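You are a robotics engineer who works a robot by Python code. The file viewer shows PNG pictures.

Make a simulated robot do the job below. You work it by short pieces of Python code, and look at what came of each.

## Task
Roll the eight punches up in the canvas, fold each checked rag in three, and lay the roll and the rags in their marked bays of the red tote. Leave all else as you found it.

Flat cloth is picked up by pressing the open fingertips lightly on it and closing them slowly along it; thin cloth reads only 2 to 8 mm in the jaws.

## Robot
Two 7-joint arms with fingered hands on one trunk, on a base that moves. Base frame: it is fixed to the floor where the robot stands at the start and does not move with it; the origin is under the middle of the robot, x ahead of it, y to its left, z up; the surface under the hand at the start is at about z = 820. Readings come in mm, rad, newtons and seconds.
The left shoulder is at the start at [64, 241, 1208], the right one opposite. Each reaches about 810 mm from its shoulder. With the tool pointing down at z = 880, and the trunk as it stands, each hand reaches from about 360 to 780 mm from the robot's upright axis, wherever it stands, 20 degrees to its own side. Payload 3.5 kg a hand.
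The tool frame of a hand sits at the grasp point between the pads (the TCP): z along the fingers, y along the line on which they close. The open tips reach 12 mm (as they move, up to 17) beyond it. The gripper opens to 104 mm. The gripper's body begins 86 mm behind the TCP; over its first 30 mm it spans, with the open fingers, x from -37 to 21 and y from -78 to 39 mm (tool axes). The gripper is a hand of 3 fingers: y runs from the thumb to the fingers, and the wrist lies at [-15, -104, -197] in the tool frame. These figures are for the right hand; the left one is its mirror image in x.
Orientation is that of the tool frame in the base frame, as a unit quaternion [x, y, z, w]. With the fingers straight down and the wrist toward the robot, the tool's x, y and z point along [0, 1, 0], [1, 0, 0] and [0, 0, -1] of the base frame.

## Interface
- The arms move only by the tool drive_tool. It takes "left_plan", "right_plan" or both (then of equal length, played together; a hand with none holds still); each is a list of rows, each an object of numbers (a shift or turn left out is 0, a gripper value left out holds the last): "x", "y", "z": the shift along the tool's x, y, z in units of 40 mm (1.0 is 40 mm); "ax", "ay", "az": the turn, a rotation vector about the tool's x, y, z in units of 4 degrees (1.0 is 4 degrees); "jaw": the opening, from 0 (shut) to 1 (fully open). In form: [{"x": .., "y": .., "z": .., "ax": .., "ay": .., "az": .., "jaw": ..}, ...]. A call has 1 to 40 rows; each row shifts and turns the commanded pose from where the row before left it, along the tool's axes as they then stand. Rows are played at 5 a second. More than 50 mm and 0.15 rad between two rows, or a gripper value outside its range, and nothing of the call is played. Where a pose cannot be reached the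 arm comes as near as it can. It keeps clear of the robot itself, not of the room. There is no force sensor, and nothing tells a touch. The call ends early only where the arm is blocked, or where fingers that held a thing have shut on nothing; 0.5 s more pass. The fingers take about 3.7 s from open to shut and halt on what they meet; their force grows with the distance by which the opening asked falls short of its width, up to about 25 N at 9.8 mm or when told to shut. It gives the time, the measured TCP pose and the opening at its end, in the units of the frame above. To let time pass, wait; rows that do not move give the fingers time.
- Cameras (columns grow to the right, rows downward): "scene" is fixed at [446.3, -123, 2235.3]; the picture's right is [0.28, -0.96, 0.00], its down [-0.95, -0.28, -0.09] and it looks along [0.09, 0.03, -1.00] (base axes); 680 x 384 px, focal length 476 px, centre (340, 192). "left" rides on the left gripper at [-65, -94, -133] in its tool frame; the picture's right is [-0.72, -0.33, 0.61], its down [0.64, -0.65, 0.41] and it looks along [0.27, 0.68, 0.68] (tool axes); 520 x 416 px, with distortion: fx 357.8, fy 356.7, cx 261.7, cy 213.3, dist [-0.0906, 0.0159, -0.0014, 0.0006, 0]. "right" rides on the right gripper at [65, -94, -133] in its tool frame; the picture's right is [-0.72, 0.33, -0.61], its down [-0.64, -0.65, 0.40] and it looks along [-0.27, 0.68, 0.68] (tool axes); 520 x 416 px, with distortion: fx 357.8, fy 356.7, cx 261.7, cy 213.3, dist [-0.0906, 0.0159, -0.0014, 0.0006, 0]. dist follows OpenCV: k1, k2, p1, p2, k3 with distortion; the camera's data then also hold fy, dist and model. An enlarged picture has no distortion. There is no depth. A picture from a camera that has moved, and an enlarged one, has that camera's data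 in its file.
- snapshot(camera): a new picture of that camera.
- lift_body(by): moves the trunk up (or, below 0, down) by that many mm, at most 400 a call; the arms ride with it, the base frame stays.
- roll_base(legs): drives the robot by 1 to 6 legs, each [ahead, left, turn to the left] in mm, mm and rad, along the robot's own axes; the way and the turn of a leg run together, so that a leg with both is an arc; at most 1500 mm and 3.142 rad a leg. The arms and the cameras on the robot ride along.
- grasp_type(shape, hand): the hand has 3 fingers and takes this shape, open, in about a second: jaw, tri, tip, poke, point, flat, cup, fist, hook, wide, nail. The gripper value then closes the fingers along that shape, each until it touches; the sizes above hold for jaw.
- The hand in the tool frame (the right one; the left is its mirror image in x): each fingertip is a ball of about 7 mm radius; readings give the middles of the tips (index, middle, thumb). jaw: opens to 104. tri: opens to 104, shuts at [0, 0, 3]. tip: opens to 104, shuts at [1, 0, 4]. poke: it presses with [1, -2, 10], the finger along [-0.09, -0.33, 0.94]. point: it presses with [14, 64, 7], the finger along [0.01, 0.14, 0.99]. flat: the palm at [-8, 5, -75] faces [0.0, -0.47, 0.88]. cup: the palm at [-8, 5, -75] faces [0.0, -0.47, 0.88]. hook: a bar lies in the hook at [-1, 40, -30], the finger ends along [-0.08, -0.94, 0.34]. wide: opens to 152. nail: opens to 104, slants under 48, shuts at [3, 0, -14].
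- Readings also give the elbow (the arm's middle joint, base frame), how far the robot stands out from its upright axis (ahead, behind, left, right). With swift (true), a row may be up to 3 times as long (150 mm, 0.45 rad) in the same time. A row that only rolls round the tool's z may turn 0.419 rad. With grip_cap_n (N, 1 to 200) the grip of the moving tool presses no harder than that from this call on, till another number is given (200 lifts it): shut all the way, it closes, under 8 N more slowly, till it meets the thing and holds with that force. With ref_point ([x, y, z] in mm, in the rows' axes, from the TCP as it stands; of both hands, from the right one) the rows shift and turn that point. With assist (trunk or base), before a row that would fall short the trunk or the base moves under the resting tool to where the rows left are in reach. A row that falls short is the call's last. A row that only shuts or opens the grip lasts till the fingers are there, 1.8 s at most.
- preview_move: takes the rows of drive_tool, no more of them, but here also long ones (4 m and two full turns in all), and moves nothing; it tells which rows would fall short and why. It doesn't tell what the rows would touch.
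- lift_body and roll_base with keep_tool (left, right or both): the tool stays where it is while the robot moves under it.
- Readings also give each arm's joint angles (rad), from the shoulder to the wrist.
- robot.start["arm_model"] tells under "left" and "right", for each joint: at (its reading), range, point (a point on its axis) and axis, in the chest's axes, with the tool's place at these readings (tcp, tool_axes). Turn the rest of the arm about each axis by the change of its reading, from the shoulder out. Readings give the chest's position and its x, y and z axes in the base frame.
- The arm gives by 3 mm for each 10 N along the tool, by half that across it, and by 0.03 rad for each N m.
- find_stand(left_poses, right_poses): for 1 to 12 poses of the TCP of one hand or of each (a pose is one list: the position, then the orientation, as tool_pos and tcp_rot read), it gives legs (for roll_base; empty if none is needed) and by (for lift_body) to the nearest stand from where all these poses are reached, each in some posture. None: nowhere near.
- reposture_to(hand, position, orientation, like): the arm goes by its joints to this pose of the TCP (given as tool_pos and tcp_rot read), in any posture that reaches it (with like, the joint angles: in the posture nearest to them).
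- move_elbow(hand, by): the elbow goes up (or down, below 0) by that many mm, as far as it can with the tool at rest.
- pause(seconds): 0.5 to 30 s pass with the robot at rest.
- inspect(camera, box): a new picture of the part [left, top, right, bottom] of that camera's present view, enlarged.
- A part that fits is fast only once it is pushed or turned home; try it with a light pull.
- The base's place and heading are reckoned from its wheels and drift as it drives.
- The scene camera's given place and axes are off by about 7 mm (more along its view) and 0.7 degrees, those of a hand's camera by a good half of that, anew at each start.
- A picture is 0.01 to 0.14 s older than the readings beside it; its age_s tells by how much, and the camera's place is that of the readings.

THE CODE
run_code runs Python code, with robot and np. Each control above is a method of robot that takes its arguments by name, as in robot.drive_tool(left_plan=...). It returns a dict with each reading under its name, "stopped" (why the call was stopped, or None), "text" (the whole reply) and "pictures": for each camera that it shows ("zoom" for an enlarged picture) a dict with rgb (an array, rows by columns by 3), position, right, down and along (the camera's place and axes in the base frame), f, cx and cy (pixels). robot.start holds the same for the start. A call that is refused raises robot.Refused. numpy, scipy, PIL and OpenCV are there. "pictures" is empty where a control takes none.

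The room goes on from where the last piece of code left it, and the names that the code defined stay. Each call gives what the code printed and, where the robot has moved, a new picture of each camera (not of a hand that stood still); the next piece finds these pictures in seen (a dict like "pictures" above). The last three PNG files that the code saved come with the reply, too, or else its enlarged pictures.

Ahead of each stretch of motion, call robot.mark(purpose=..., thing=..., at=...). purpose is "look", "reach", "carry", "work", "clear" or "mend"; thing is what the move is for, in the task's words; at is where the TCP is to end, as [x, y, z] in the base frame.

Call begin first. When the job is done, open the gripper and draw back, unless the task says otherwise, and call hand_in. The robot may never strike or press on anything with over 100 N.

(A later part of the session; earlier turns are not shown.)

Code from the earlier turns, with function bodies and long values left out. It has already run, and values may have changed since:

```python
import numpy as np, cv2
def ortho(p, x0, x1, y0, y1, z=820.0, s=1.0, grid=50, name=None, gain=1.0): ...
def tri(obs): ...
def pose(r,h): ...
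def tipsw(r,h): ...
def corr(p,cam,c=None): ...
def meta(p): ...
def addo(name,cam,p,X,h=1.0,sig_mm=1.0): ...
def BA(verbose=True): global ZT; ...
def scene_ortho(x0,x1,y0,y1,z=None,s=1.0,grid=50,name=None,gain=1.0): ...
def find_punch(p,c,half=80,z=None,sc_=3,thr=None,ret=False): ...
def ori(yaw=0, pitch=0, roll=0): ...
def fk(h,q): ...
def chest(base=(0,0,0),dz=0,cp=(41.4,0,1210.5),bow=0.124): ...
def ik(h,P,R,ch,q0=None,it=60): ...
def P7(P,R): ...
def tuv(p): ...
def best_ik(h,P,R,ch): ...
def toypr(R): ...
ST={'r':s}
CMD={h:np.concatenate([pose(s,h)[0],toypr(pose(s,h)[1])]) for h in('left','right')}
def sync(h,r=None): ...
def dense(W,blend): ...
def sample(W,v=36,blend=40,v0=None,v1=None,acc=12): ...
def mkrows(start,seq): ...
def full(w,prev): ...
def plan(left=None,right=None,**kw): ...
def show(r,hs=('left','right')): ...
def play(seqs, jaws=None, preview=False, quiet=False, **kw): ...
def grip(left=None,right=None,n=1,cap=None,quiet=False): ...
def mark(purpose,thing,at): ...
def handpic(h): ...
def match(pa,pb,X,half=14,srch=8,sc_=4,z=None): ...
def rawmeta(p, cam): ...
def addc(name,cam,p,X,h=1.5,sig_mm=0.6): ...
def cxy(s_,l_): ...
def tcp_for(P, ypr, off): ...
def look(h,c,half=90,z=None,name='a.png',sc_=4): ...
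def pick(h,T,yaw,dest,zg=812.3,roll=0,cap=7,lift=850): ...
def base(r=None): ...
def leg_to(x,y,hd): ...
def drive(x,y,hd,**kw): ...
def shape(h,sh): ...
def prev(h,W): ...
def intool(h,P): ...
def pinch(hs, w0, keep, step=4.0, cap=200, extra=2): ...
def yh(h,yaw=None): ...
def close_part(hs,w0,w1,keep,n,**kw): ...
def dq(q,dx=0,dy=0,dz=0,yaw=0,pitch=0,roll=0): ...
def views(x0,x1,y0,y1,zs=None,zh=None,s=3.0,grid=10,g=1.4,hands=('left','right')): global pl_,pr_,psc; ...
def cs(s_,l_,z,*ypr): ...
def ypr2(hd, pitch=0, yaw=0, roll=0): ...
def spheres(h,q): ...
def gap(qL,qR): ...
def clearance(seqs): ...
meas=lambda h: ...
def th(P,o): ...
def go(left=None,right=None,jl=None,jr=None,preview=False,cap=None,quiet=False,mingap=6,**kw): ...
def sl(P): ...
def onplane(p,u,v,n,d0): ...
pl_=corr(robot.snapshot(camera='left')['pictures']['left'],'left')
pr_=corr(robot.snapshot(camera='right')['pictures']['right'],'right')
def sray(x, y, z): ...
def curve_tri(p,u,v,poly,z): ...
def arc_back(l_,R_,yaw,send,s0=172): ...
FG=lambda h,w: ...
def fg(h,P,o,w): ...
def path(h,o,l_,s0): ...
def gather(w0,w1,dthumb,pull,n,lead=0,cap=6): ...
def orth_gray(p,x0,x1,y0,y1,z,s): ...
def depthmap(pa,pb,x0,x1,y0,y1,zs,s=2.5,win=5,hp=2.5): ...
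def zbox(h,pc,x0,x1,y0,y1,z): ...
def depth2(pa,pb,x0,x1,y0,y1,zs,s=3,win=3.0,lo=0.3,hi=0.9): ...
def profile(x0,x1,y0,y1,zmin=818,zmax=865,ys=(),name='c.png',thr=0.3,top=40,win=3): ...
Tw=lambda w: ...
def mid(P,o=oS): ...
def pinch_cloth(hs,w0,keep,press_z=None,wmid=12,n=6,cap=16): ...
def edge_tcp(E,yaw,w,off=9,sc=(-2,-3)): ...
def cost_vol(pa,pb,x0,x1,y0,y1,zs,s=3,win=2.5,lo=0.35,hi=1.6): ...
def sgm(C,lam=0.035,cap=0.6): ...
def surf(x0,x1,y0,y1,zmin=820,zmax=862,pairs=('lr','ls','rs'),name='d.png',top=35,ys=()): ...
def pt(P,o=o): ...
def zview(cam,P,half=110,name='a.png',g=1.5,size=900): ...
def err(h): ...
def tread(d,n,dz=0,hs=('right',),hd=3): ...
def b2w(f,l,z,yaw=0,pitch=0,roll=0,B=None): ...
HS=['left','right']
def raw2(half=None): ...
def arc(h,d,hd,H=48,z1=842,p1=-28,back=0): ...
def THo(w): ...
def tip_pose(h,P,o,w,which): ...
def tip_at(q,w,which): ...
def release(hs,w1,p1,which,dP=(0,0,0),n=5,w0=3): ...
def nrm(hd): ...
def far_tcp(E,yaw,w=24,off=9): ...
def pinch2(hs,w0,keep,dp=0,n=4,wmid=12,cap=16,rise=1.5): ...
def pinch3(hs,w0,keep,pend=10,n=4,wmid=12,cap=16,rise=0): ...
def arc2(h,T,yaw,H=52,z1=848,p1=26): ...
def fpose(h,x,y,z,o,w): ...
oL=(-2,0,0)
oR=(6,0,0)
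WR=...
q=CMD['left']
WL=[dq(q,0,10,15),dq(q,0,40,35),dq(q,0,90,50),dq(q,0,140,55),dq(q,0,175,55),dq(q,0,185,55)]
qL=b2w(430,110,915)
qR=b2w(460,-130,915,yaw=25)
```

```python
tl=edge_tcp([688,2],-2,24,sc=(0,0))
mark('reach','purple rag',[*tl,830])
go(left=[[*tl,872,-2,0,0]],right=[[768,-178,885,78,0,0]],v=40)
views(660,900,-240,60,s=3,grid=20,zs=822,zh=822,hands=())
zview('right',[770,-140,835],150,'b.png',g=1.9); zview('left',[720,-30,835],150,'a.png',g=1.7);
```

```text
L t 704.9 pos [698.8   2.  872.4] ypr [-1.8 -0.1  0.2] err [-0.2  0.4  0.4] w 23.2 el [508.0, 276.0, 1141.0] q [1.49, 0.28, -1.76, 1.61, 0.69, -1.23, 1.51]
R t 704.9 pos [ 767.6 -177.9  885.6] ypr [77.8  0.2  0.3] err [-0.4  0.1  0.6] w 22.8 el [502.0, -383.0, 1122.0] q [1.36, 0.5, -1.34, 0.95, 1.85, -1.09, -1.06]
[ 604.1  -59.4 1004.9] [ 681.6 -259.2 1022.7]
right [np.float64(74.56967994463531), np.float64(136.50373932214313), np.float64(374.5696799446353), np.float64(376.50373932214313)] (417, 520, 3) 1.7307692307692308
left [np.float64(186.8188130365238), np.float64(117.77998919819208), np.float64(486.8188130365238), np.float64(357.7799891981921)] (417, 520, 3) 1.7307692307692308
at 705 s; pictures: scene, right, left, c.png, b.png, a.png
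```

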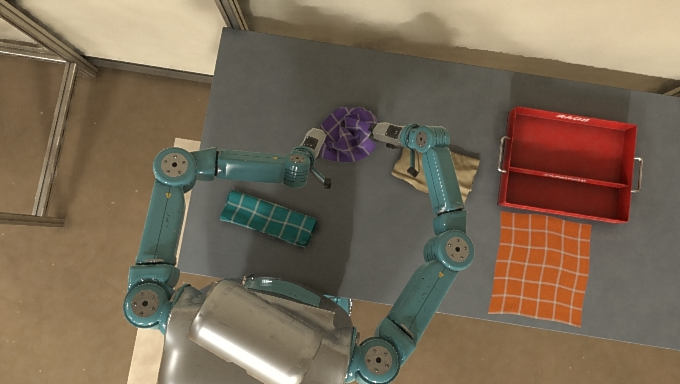

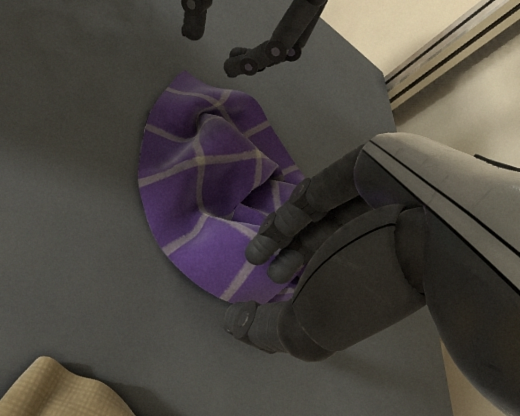

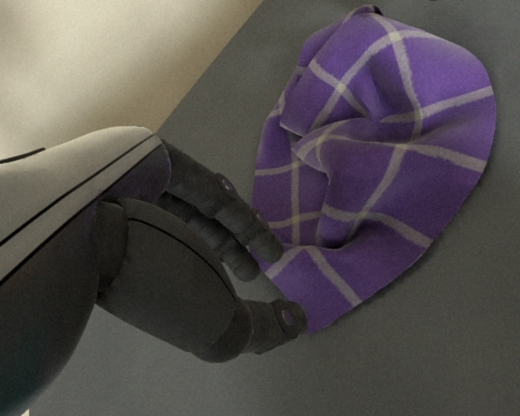

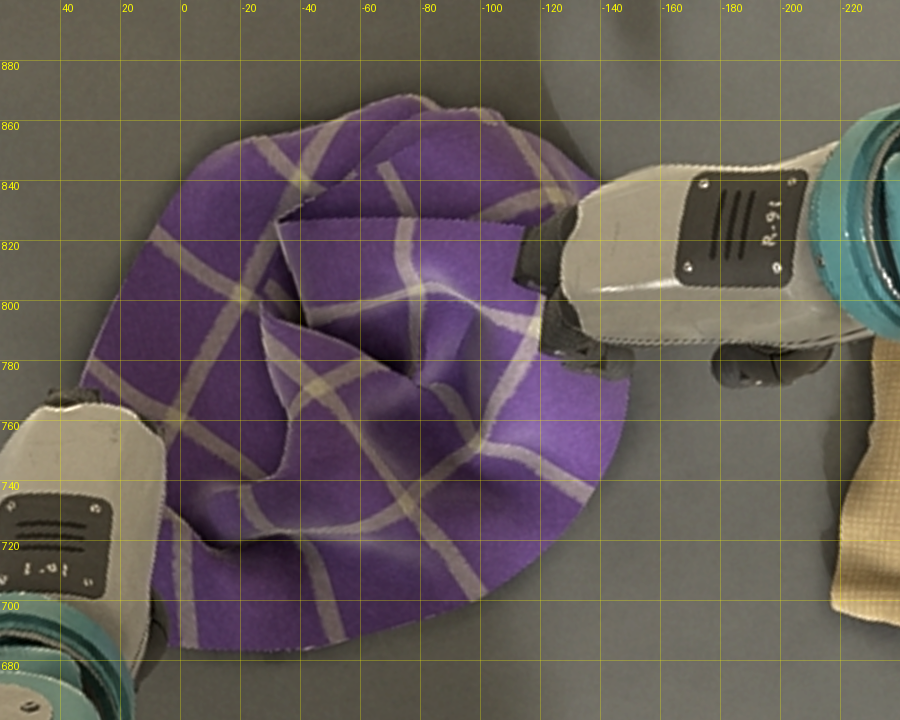

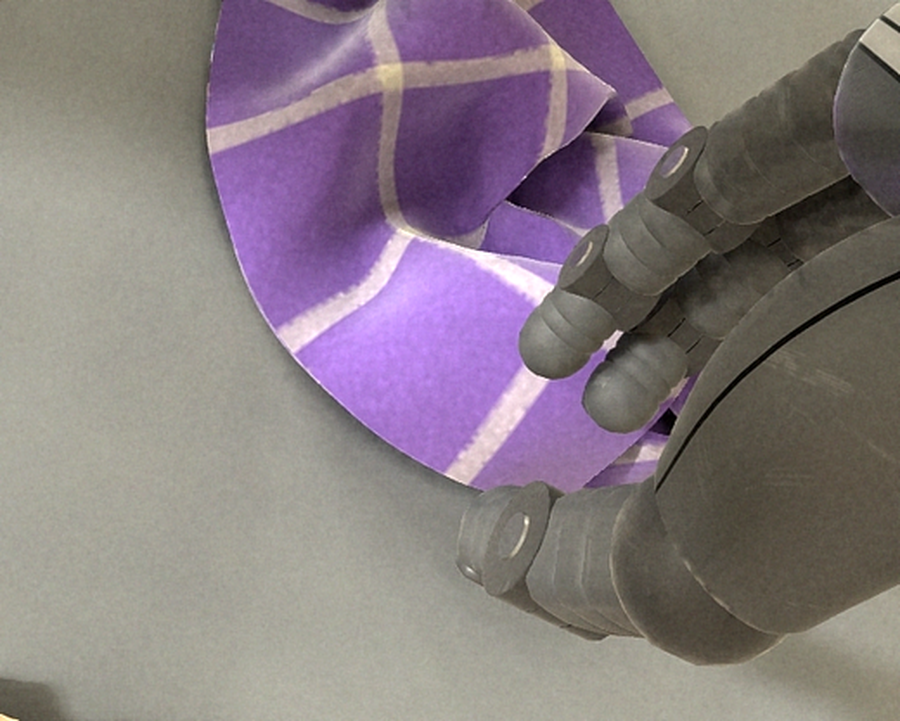

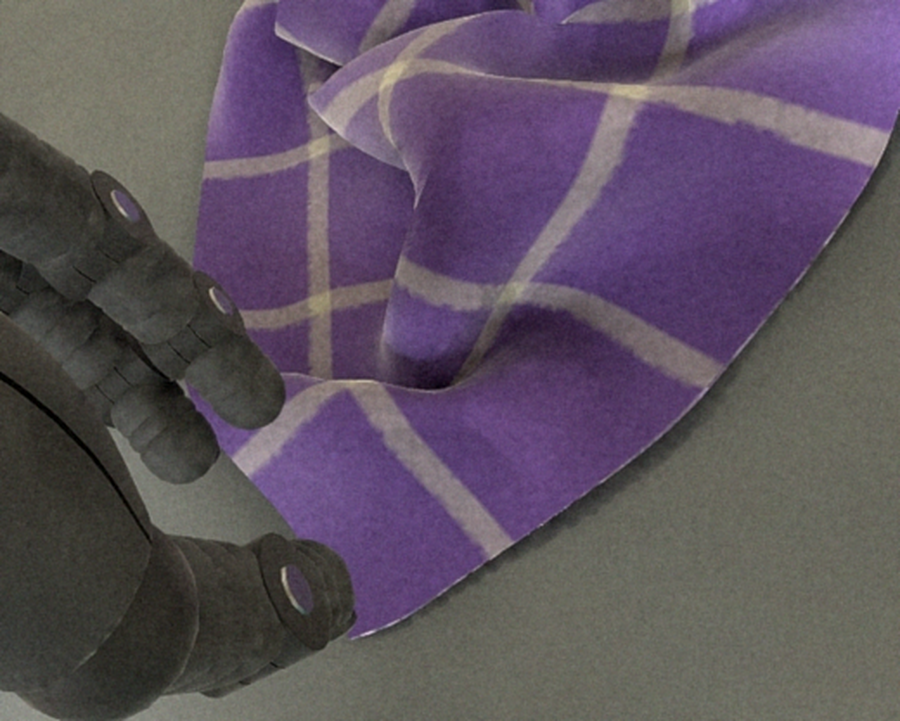

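```python
ortho(pr_,660,860,-220,40,z=822,s=3.4,grid=20,name='b.png',gain=1.7); ortho(pl_,660,860,-220,40,z=822,s=3.4,grid=20,name='a.png',gain=1.5)
```

```text
at 705 s; pictures: b.png, a.png
```

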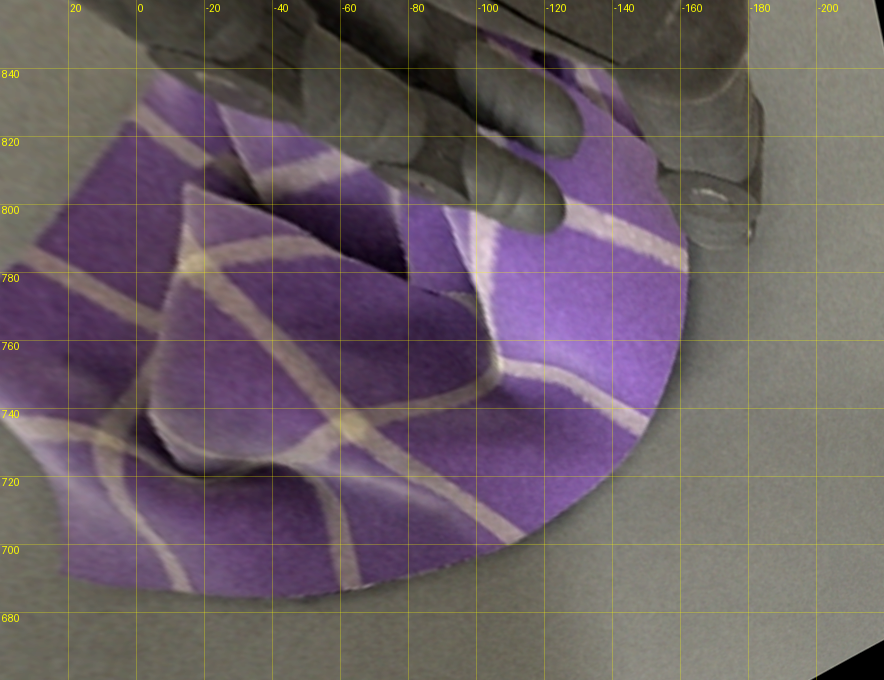

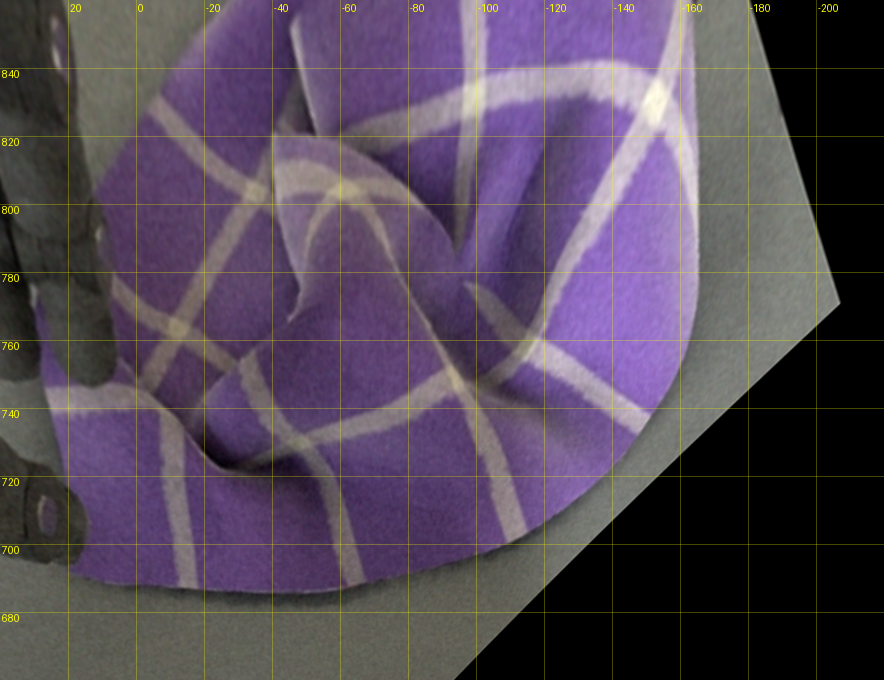

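```python
tl=edge_tcp([688,1],-2,24,sc=(0,0)); tr=edge_tcp([775,-163],82,19,sc=(0,0)); print(tl,tr)
go(left=[[*tl,850,-2,0,0],[*tl,829.8,-2,0,0]],right=[[*tr,862,82,0,0],[*tr,829.8,82,0,0]],jr=19,v=22,blend=15)
for h in HS: print(np.round(tipsw(ST['r'],h),1).tolist())
raw2(110)
```

```text
[699.    0.6] [ 776.2 -154.6]
L t 706.4 pos [699.5   1.1 833. ] ypr [-1.7  0.2  0.1] err [0.5 0.5 3.2] w 23.4 el [504.0, 267.0, 1121.0] q [1.42, 0.26, -1.81, 1.53, 0.62, -1.16, 1.54]
R t 706.4 pos [ 775.7 -154.2  832.7] ypr [81.9  0.3  0.1] err [-0.5  0.4  2.9] w 21.6 el [513.0, -320.0, 1101.0] q [1.3, 0.28, -1.3, 0.59, 1.88, -1.11, -1.33]
[[717.8, -5.0, 828.7], [718.8, 11.6, 830.7], [680.0, 1.7, 830.0]]
[[771.7, -137.8, 830.2], [789.2, -140.6, 830.4], [773.0, -172.0, 830.4]]
left [np.float64(161.80213571183634), np.float64(195.37178325862692), np.float64(381.80213571183634), np.float64(371.3717832586269)] (417, 520, 3) 1.3461538461538463
right [np.float64(147.63544488128133), np.float64(196.6691647014536), np.float64(367.63544488128133), np.float64(372.6691647014536)] (417, 520, 3) 1.3461538461538463
at 706 s; pictures: scene, right, left, a.png, b.png
```

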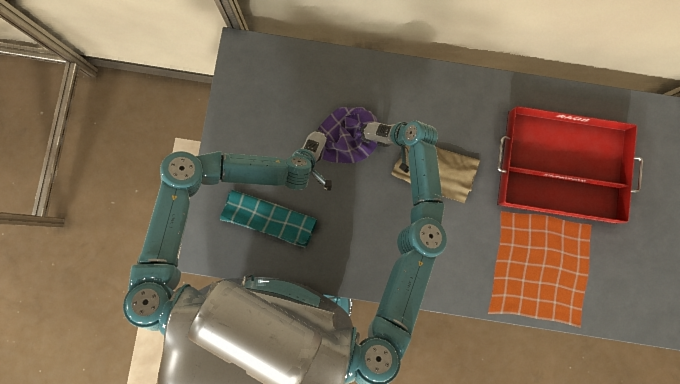

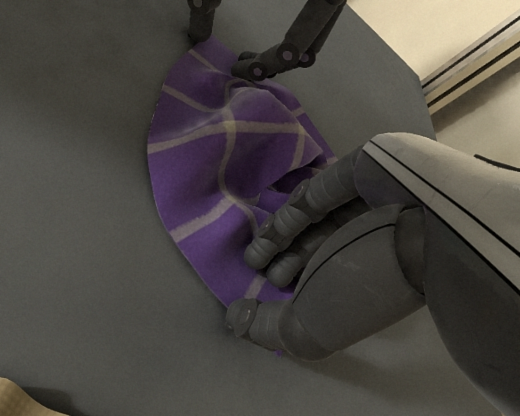

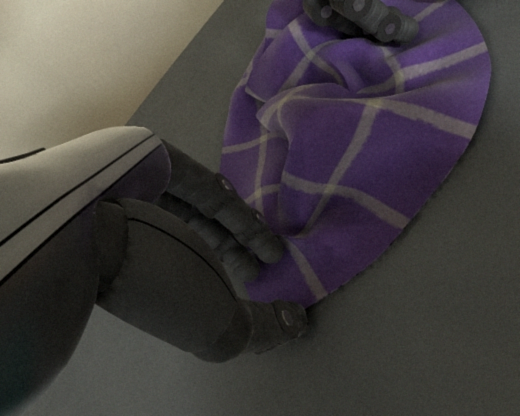

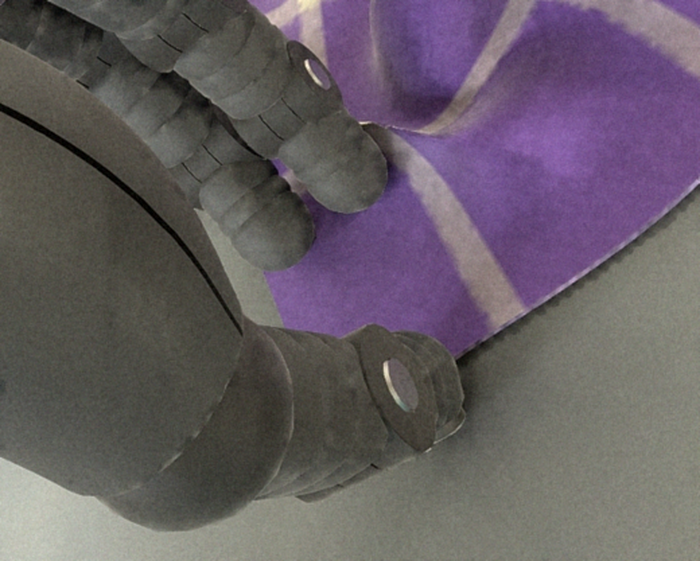

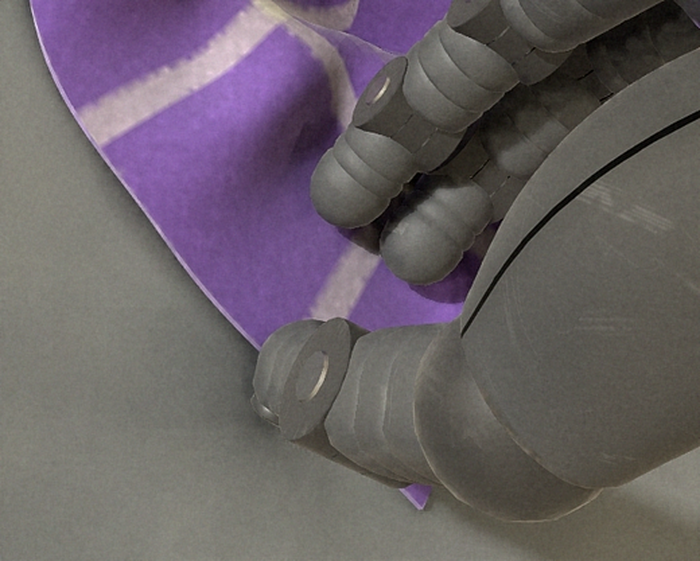

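```python
mark('work','purple rag',[860,100,1110])
seqs={};jaws={}
for h,w0 in(('left',24),('right',19)):
    seqs[h]=np.array([dq(CMD[h],*(yh(h)*-0.6*(w0-12)/2*k/3)) for k in(1,2,3)]); jaws[h]={k:w0+(12-w0)*(k+1)/3 for k in range(3)}
jaws['right']={0:19,1:15.5,2:12}
play(seqs,jaws,quiet=True,grip_cap_n=16)
play({h:np.array([dq(CMD[h],0,0,1)]*3) for h in HS},{h:{0:0} for h in HS},grip_cap_n=16)
for h in HS: print(ST['r'][h+'_fingertips'])
raw2(110)
```

```text
L t 708.5 pos [695.6   1.1 832.6] ypr [-1.7 -0.   0.2] err [0.2 0.4 1.8] w 7.6 el [504.0, 268.0, 1121.0] q [1.42, 0.26, -1.81, 1.55, 0.62, -1.17, 1.55]
R t 708.5 pos [ 775.8 -156.7  832.3] ypr [81.7  0.1  0.2] err [-0.1 -0.   1.5] w 5.2 el [513.0, -322.0, 1101.0] q [1.3, 0.29, -1.3, 0.59, 1.88, -1.12, -1.33]
[[-6.2, 8.4, 3.7], [11.2, 9.7, 3.3], [-0.6, -5.0, 0.9]]
[[6.2, 7.3, 3.2], [-11.1, 5.6, 2.2], [1.1, -4.4, 0.3]]
left [np.float64(161.56676372821903), np.float64(195.7424199968338), np.float64(381.56676372821903), np.float64(371.7424199968338)] (417, 520, 3) 1.3461538461538463
right [np.float64(147.60224717908432), np.float64(197.05923656130585), np.float64(367.6022471790843), np.float64(373.05923656130585)] (417, 520, 3) 1.3461538461538463
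at 709 s; pictures: scene, right, left, a.png, b.png
```

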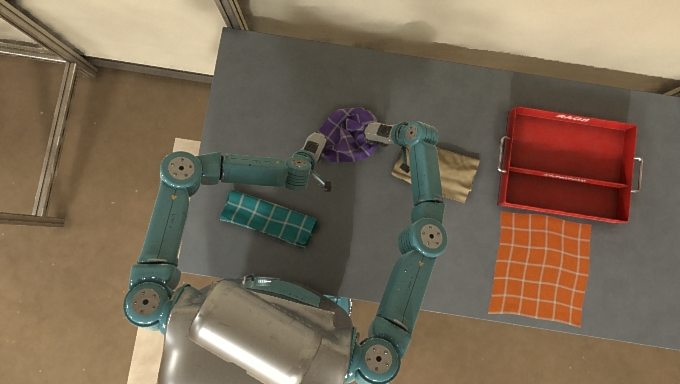

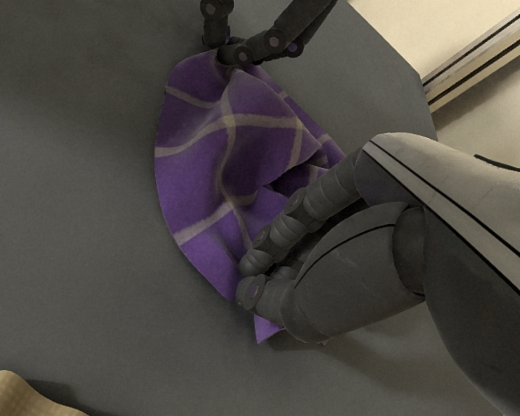

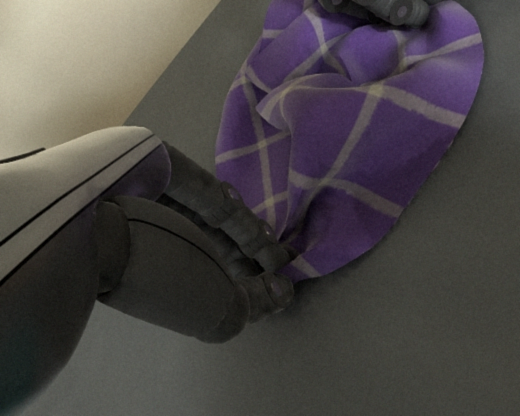

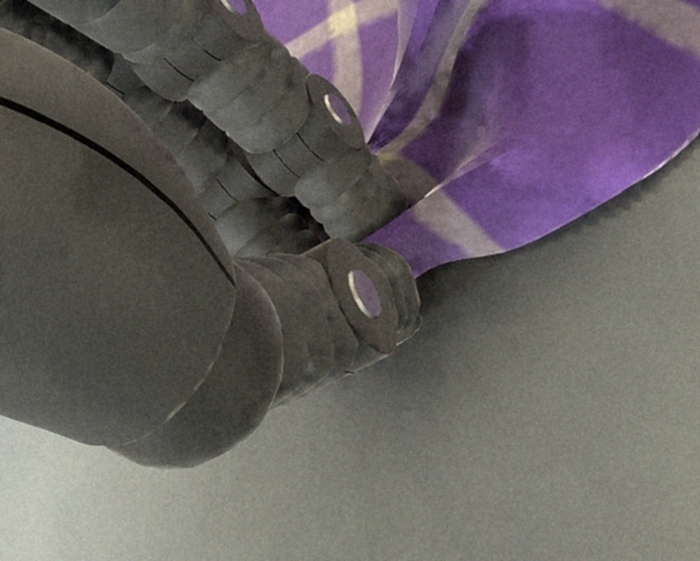

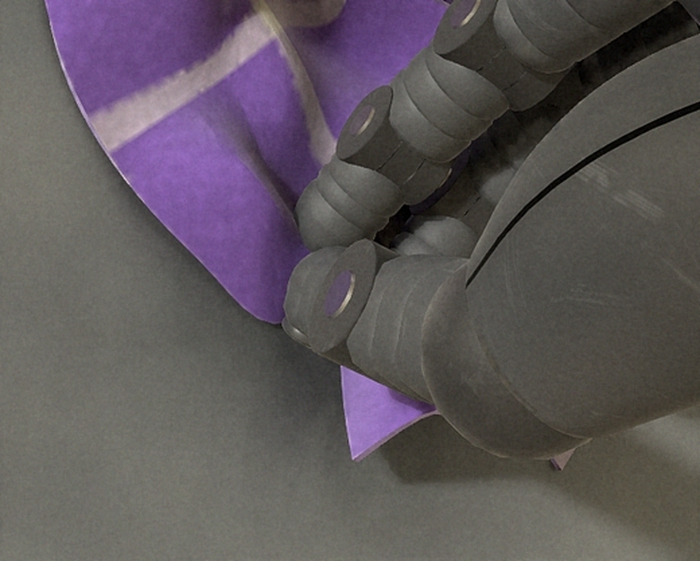

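```python
WL=[[700,8,880,-2,3,0],[740,50,980,0,12,0],[810,84,1135,2,25,0]]
WR=[[776,-155,880,72,3,0],[785,-140,980,38,12,0],[817,-120,1135,2,25,0]]
go(left=WL,right=WR,v=32)
print(ST['r']['left_fingertips'],ST['r']['right_fingertips'])
```

```text
L t 712.8 pos [ 809.6   84.7 1135.4] ypr [ 2.  25.   0.1] err [-0.4  0.7  0.4] w 6.0 el [491.0, 335.0, 1257.0] q [1.87, 0.49, -1.61, 1.67, 0.69, -1.25, 1.35]
R t 712.8 pos [ 816.9 -120.1 1135.6] ypr [ 2.  25.3 -0.1] err [-0.1 -0.1  0.6] w 1.6 el [514.0, -386.0, 1219.0] q [1.72, 0.51, -1.4, 1.68, 0.6, -1.31, 1.22]
[[-6.2, 8.4, 3.7], [10.7, 8.7, 3.2], [-0.6, -5.0, 0.9]] [[5.8, 7.4, 4.4], [-10.3, 5.7, 2.6], [0.5, -4.5, 1.8]]
at 713 s; pictures: scene, right, left
```

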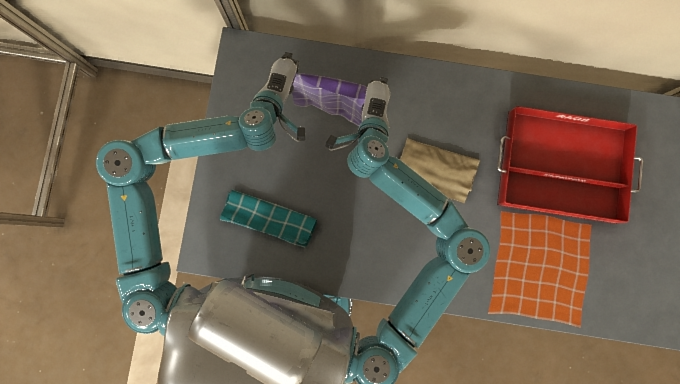

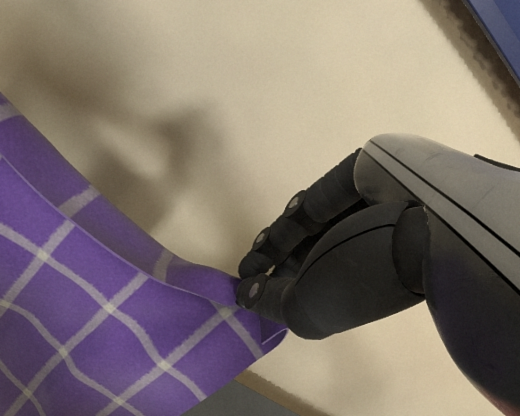

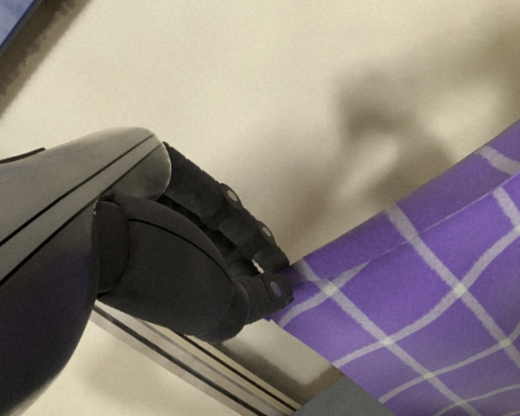

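```python
def both(W,cy,half,hd):
    n=nrm(hd); l=np.array([-n[1],n[0]]); L=[];R=[]
    for x,z,p in W:
        c=np.array([x,cy+(x-700)*np.tan(np.radians(hd))]); L.append([*(c+l*half),z,hd,p,0]); R.append([*(c-l*half),z,hd,p,0])
    return L,R
WL,WR=both([(858,1122,28),(835,1075,25),(710,930,14),(610,856,4),(572,841,0)],-21,102,2)
mark('work','purple rag',WL[-1])
go(left=WL,right=WR,v=24,blend=30)
views(520,920,-220,160,s=2.2,grid=20)
```

```text
L t 717.3 pos [567.3  76.  841.8] ypr [ 1.9 -0.   0. ] err [-1.1 -0.5  0.8] w 6.0 el [466.0, 357.0, 1114.0] q [1.36, 0.57, -1.88, 2.18, 0.41, -1.48, 1.82]
R t 717.3 pos [ 574.6 -127.3  841.5] ypr [ 1.9 -0.2  0.1] err [-1.   0.1  0.5] w 1.6 el [462.0, -423.0, 1079.0] q [1.18, 0.64, -1.68, 2.19, 0.35, -1.51, 1.64]
[476.7   8.7 974.3] [475.1 -63.5 979. ]
at 717 s; pictures: scene, right, left, c.png, a.png, b.png
```

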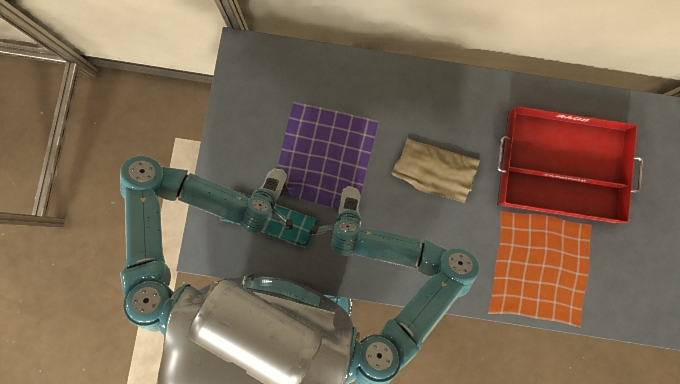

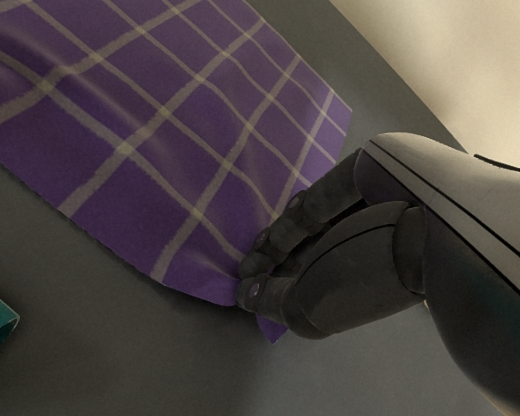

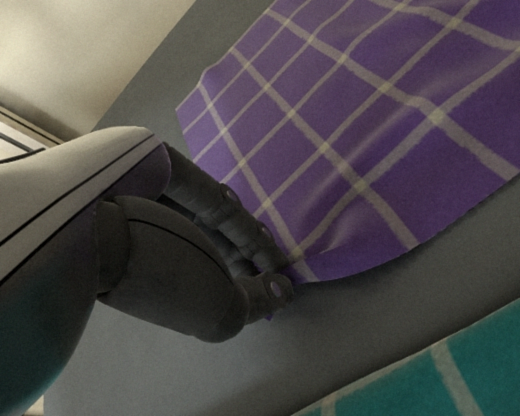

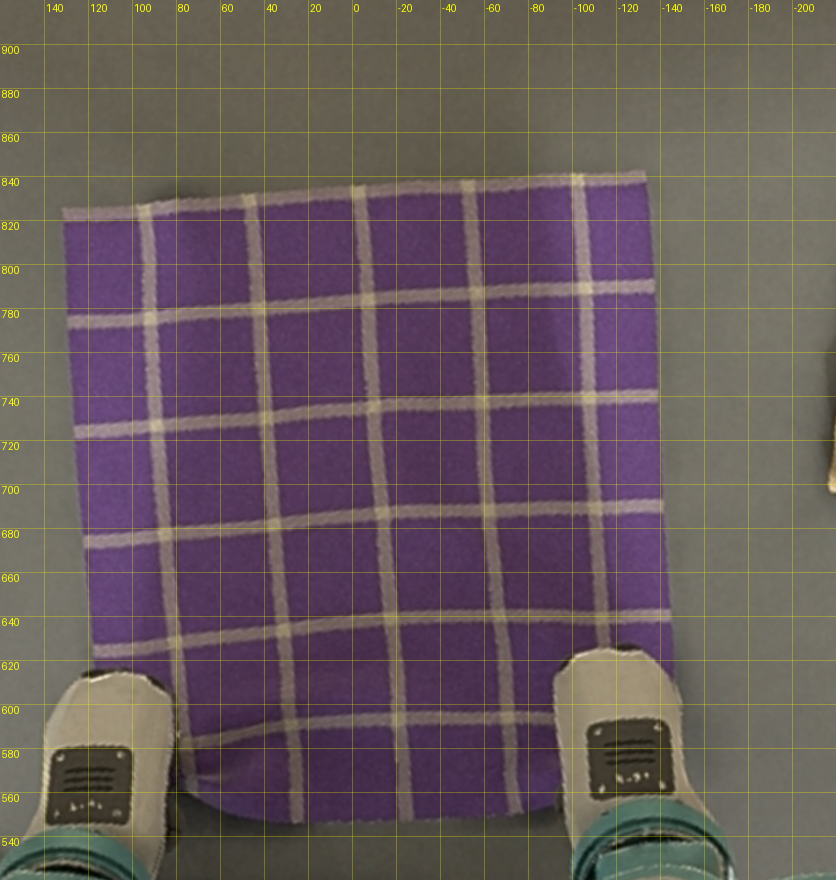

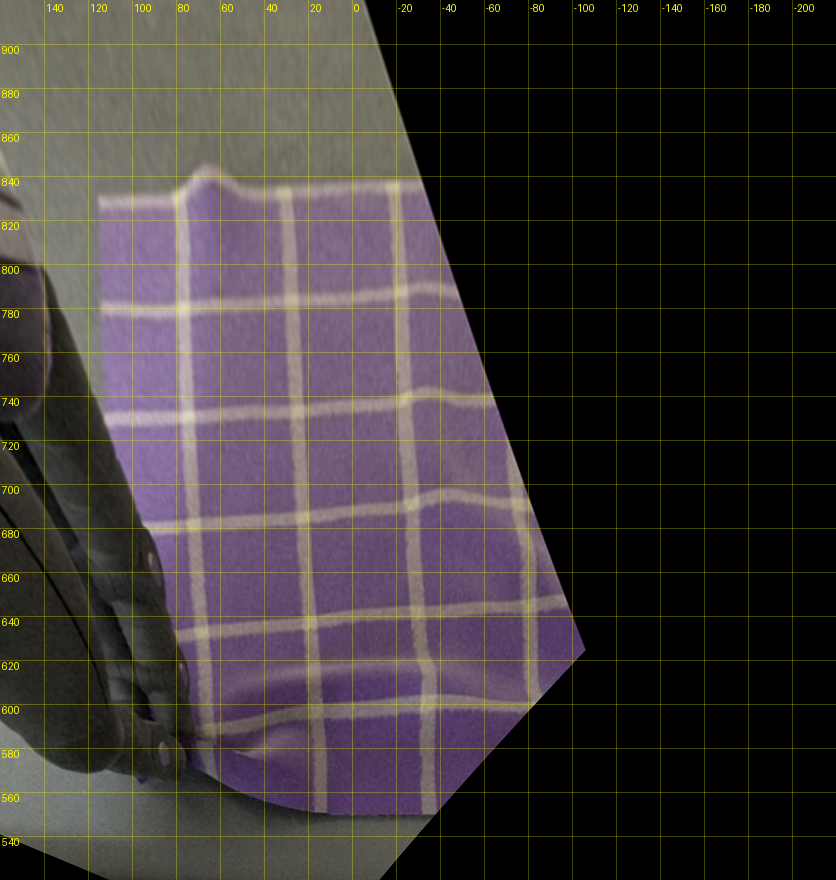

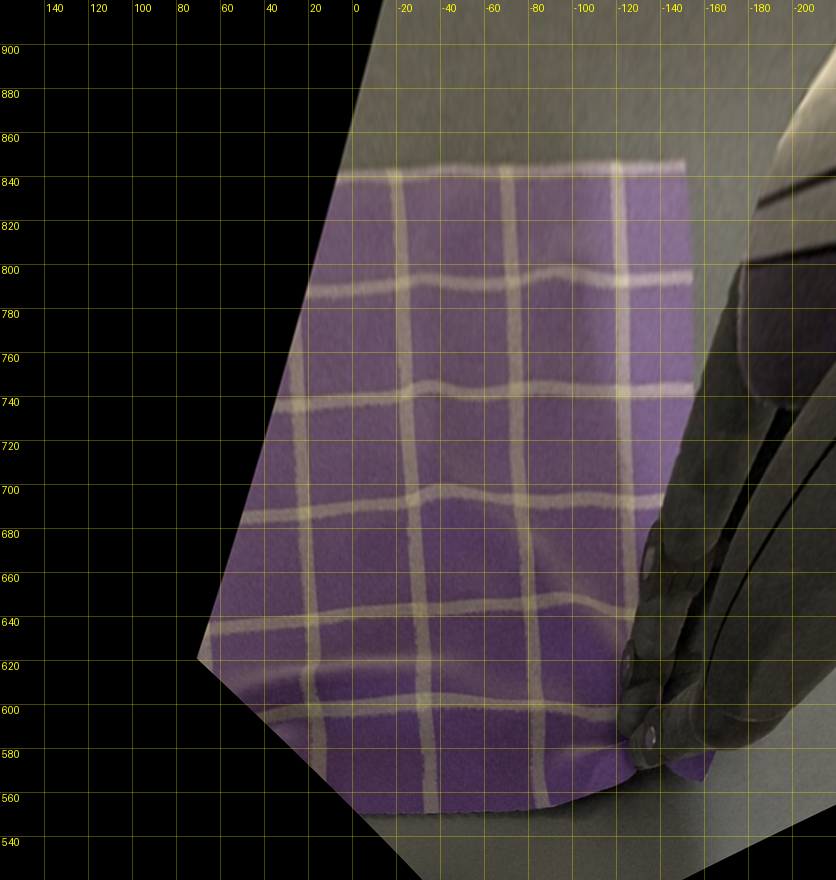

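```python
WL=arc2('left',[708,85],3,H=54,z1=842,p1=-24); WR=arc2('right',[721,-120],3,H=56,z1=842,p1=-24)
mark('work','purple rag',WL[-1])
go(left=WL,right=WR,v=24)
views(580,900,-220,160,s=2.3,grid=20)
```

```text
L t 719.6 pos [706.8  85.4 843.3] ypr [  3.1 -24.   -0. ] err [-1.2  0.4  1.3] w 6.0 el [502.0, 293.0, 1136.0] q [1.46, 0.35, -1.67, 1.25, 1.22, -1.2, 1.01]
R t 719.6 pos [ 720.4 -120.   842.9] ypr [  2.9 -23.9   0. ] err [-0.6  0.   0.9] w 1.6 el [514.0, -334.0, 1111.0] q [1.35, 0.33, -1.48, 1.2, 1.09, -1.29, 0.89]
[ 679.5   19.9 1002.9] [ 683.1  -54.5 1007.8]
at 720 s; pictures: scene, right, left, c.png, a.png, b.png
```

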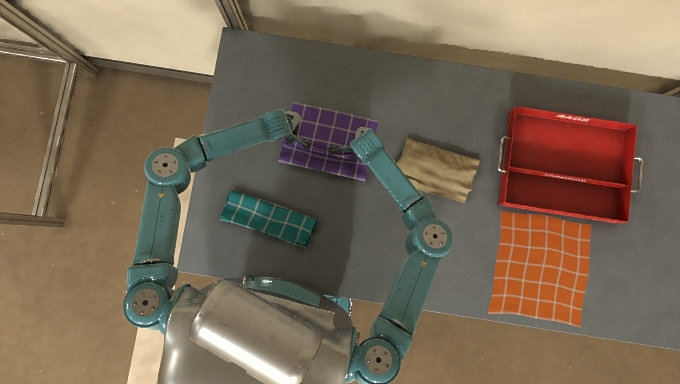

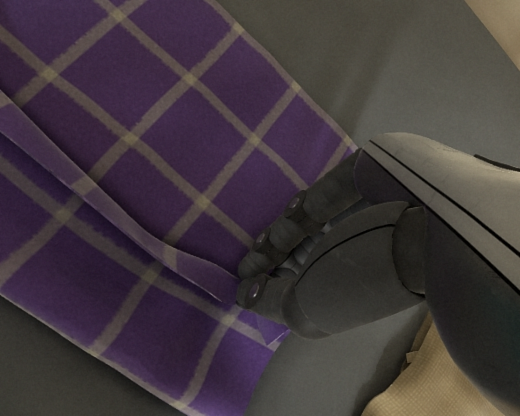

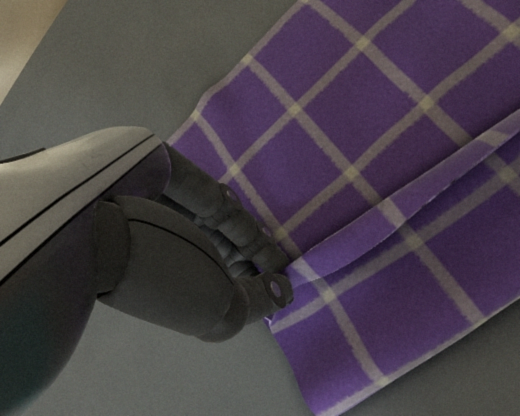

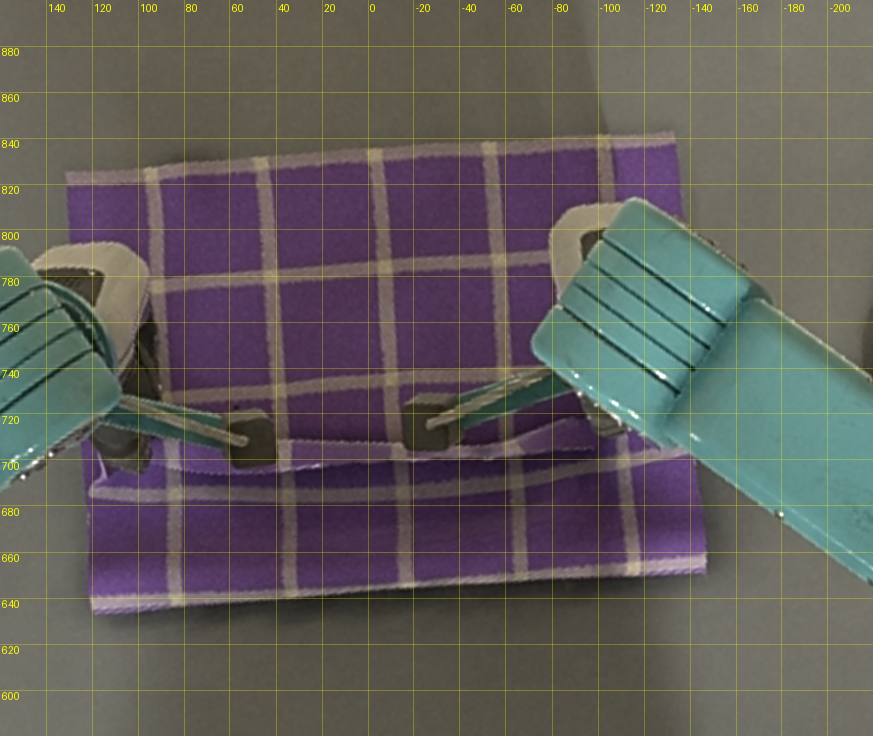

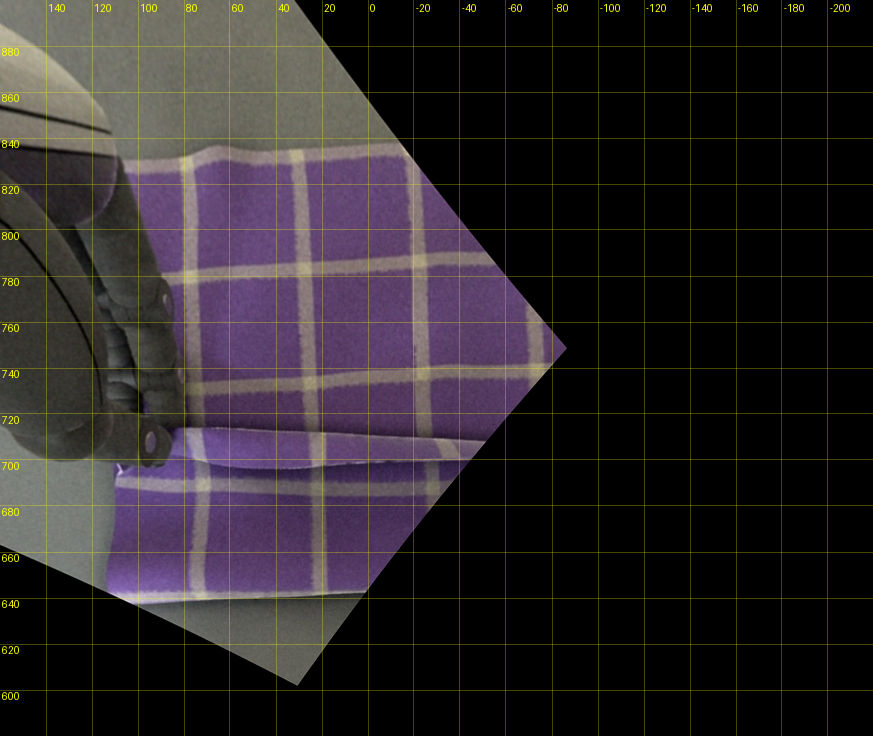

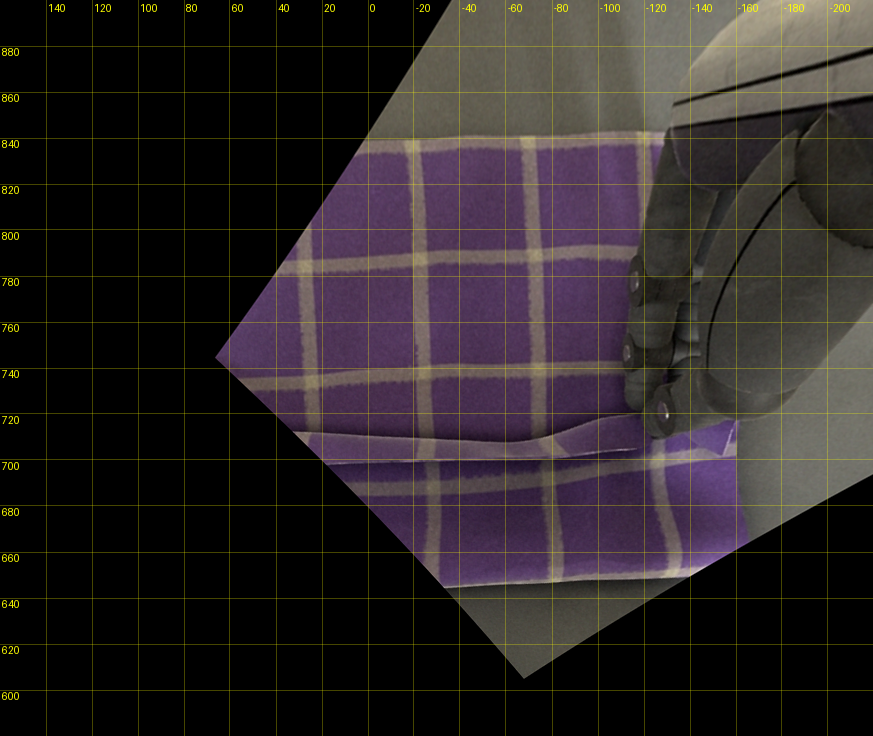

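```python
mark('clear','purple rag',[740,87,840])
release(HS,26,-4,'t',dP=(0,0,-6),n=5)
tl=np.array([830.5,96])-24*nrm(3); tr=np.array([843.5,-132])-24*nrm(3)
mark('reach','purple rag',[*tl,830])
go(left=[dq(CMD['left'],32,2,0,0,6),[*(tl-[20,1]),846,3,2,0],[*tl,842,3,2,0]],
   right=[dq(CMD['right'],32,2,0,0,6),[*(tr-[20,1]),846,3,2,0],[*tr,842,3,2,0]],v=22,blend=15)
views(600,900,-220,160,s=2.3,grid=20)
```

```text
L t 721.1 pos [718.7  86.4 839.2] ypr [ 3.2 -3.9 -0.1] err [-0.6  0.8  0.9] w 24.8 el [488.9, 323.0, 1132.0] q [1.44, 0.45, -1.76, 1.55, 0.74, -1.11, 1.42]
R t 721.1 pos [ 731.5 -119.8  838.7] ypr [ 3.  -3.8  0. ] err [-0.8 -0.4  0.4] w 25.6 el [498.0, -373.0, 1102.0] q [1.31, 0.46, -1.56, 1.52, 0.67, -1.15, 1.24]
[[738.0, 81.0, 833.0], [738.0, 98.0, 833.0], [698.0, 85.0, 837.0]]
[[751.0, -112.0, 834.0], [752.0, -130.0, 833.0], [711.0, -121.0, 837.0]]
L t 722.7 pos [805.8  95.8 843.3] ypr [3.2 2.  0.2] err [-0.7  1.1  1.3] w 25.0 el [502.0, 286.0, 1129.0] q [1.44, 0.32, -1.74, 1.17, 0.75, -0.92, 1.25]
R t 722.7 pos [ 819.2 -132.7  842.9] ypr [3.  1.9 0.1] err [-0.3  0.6  0.9] w 25.6 el [511.0, -339.0, 1107.0] q [1.34, 0.35, -1.55, 1.14, 0.7, -0.92, 1.07]
[711.8  26.2 972.4] [713.3 -71.  976.5]
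at 723 s; pictures: scene, right, left, c.png, a.png, b.png
```

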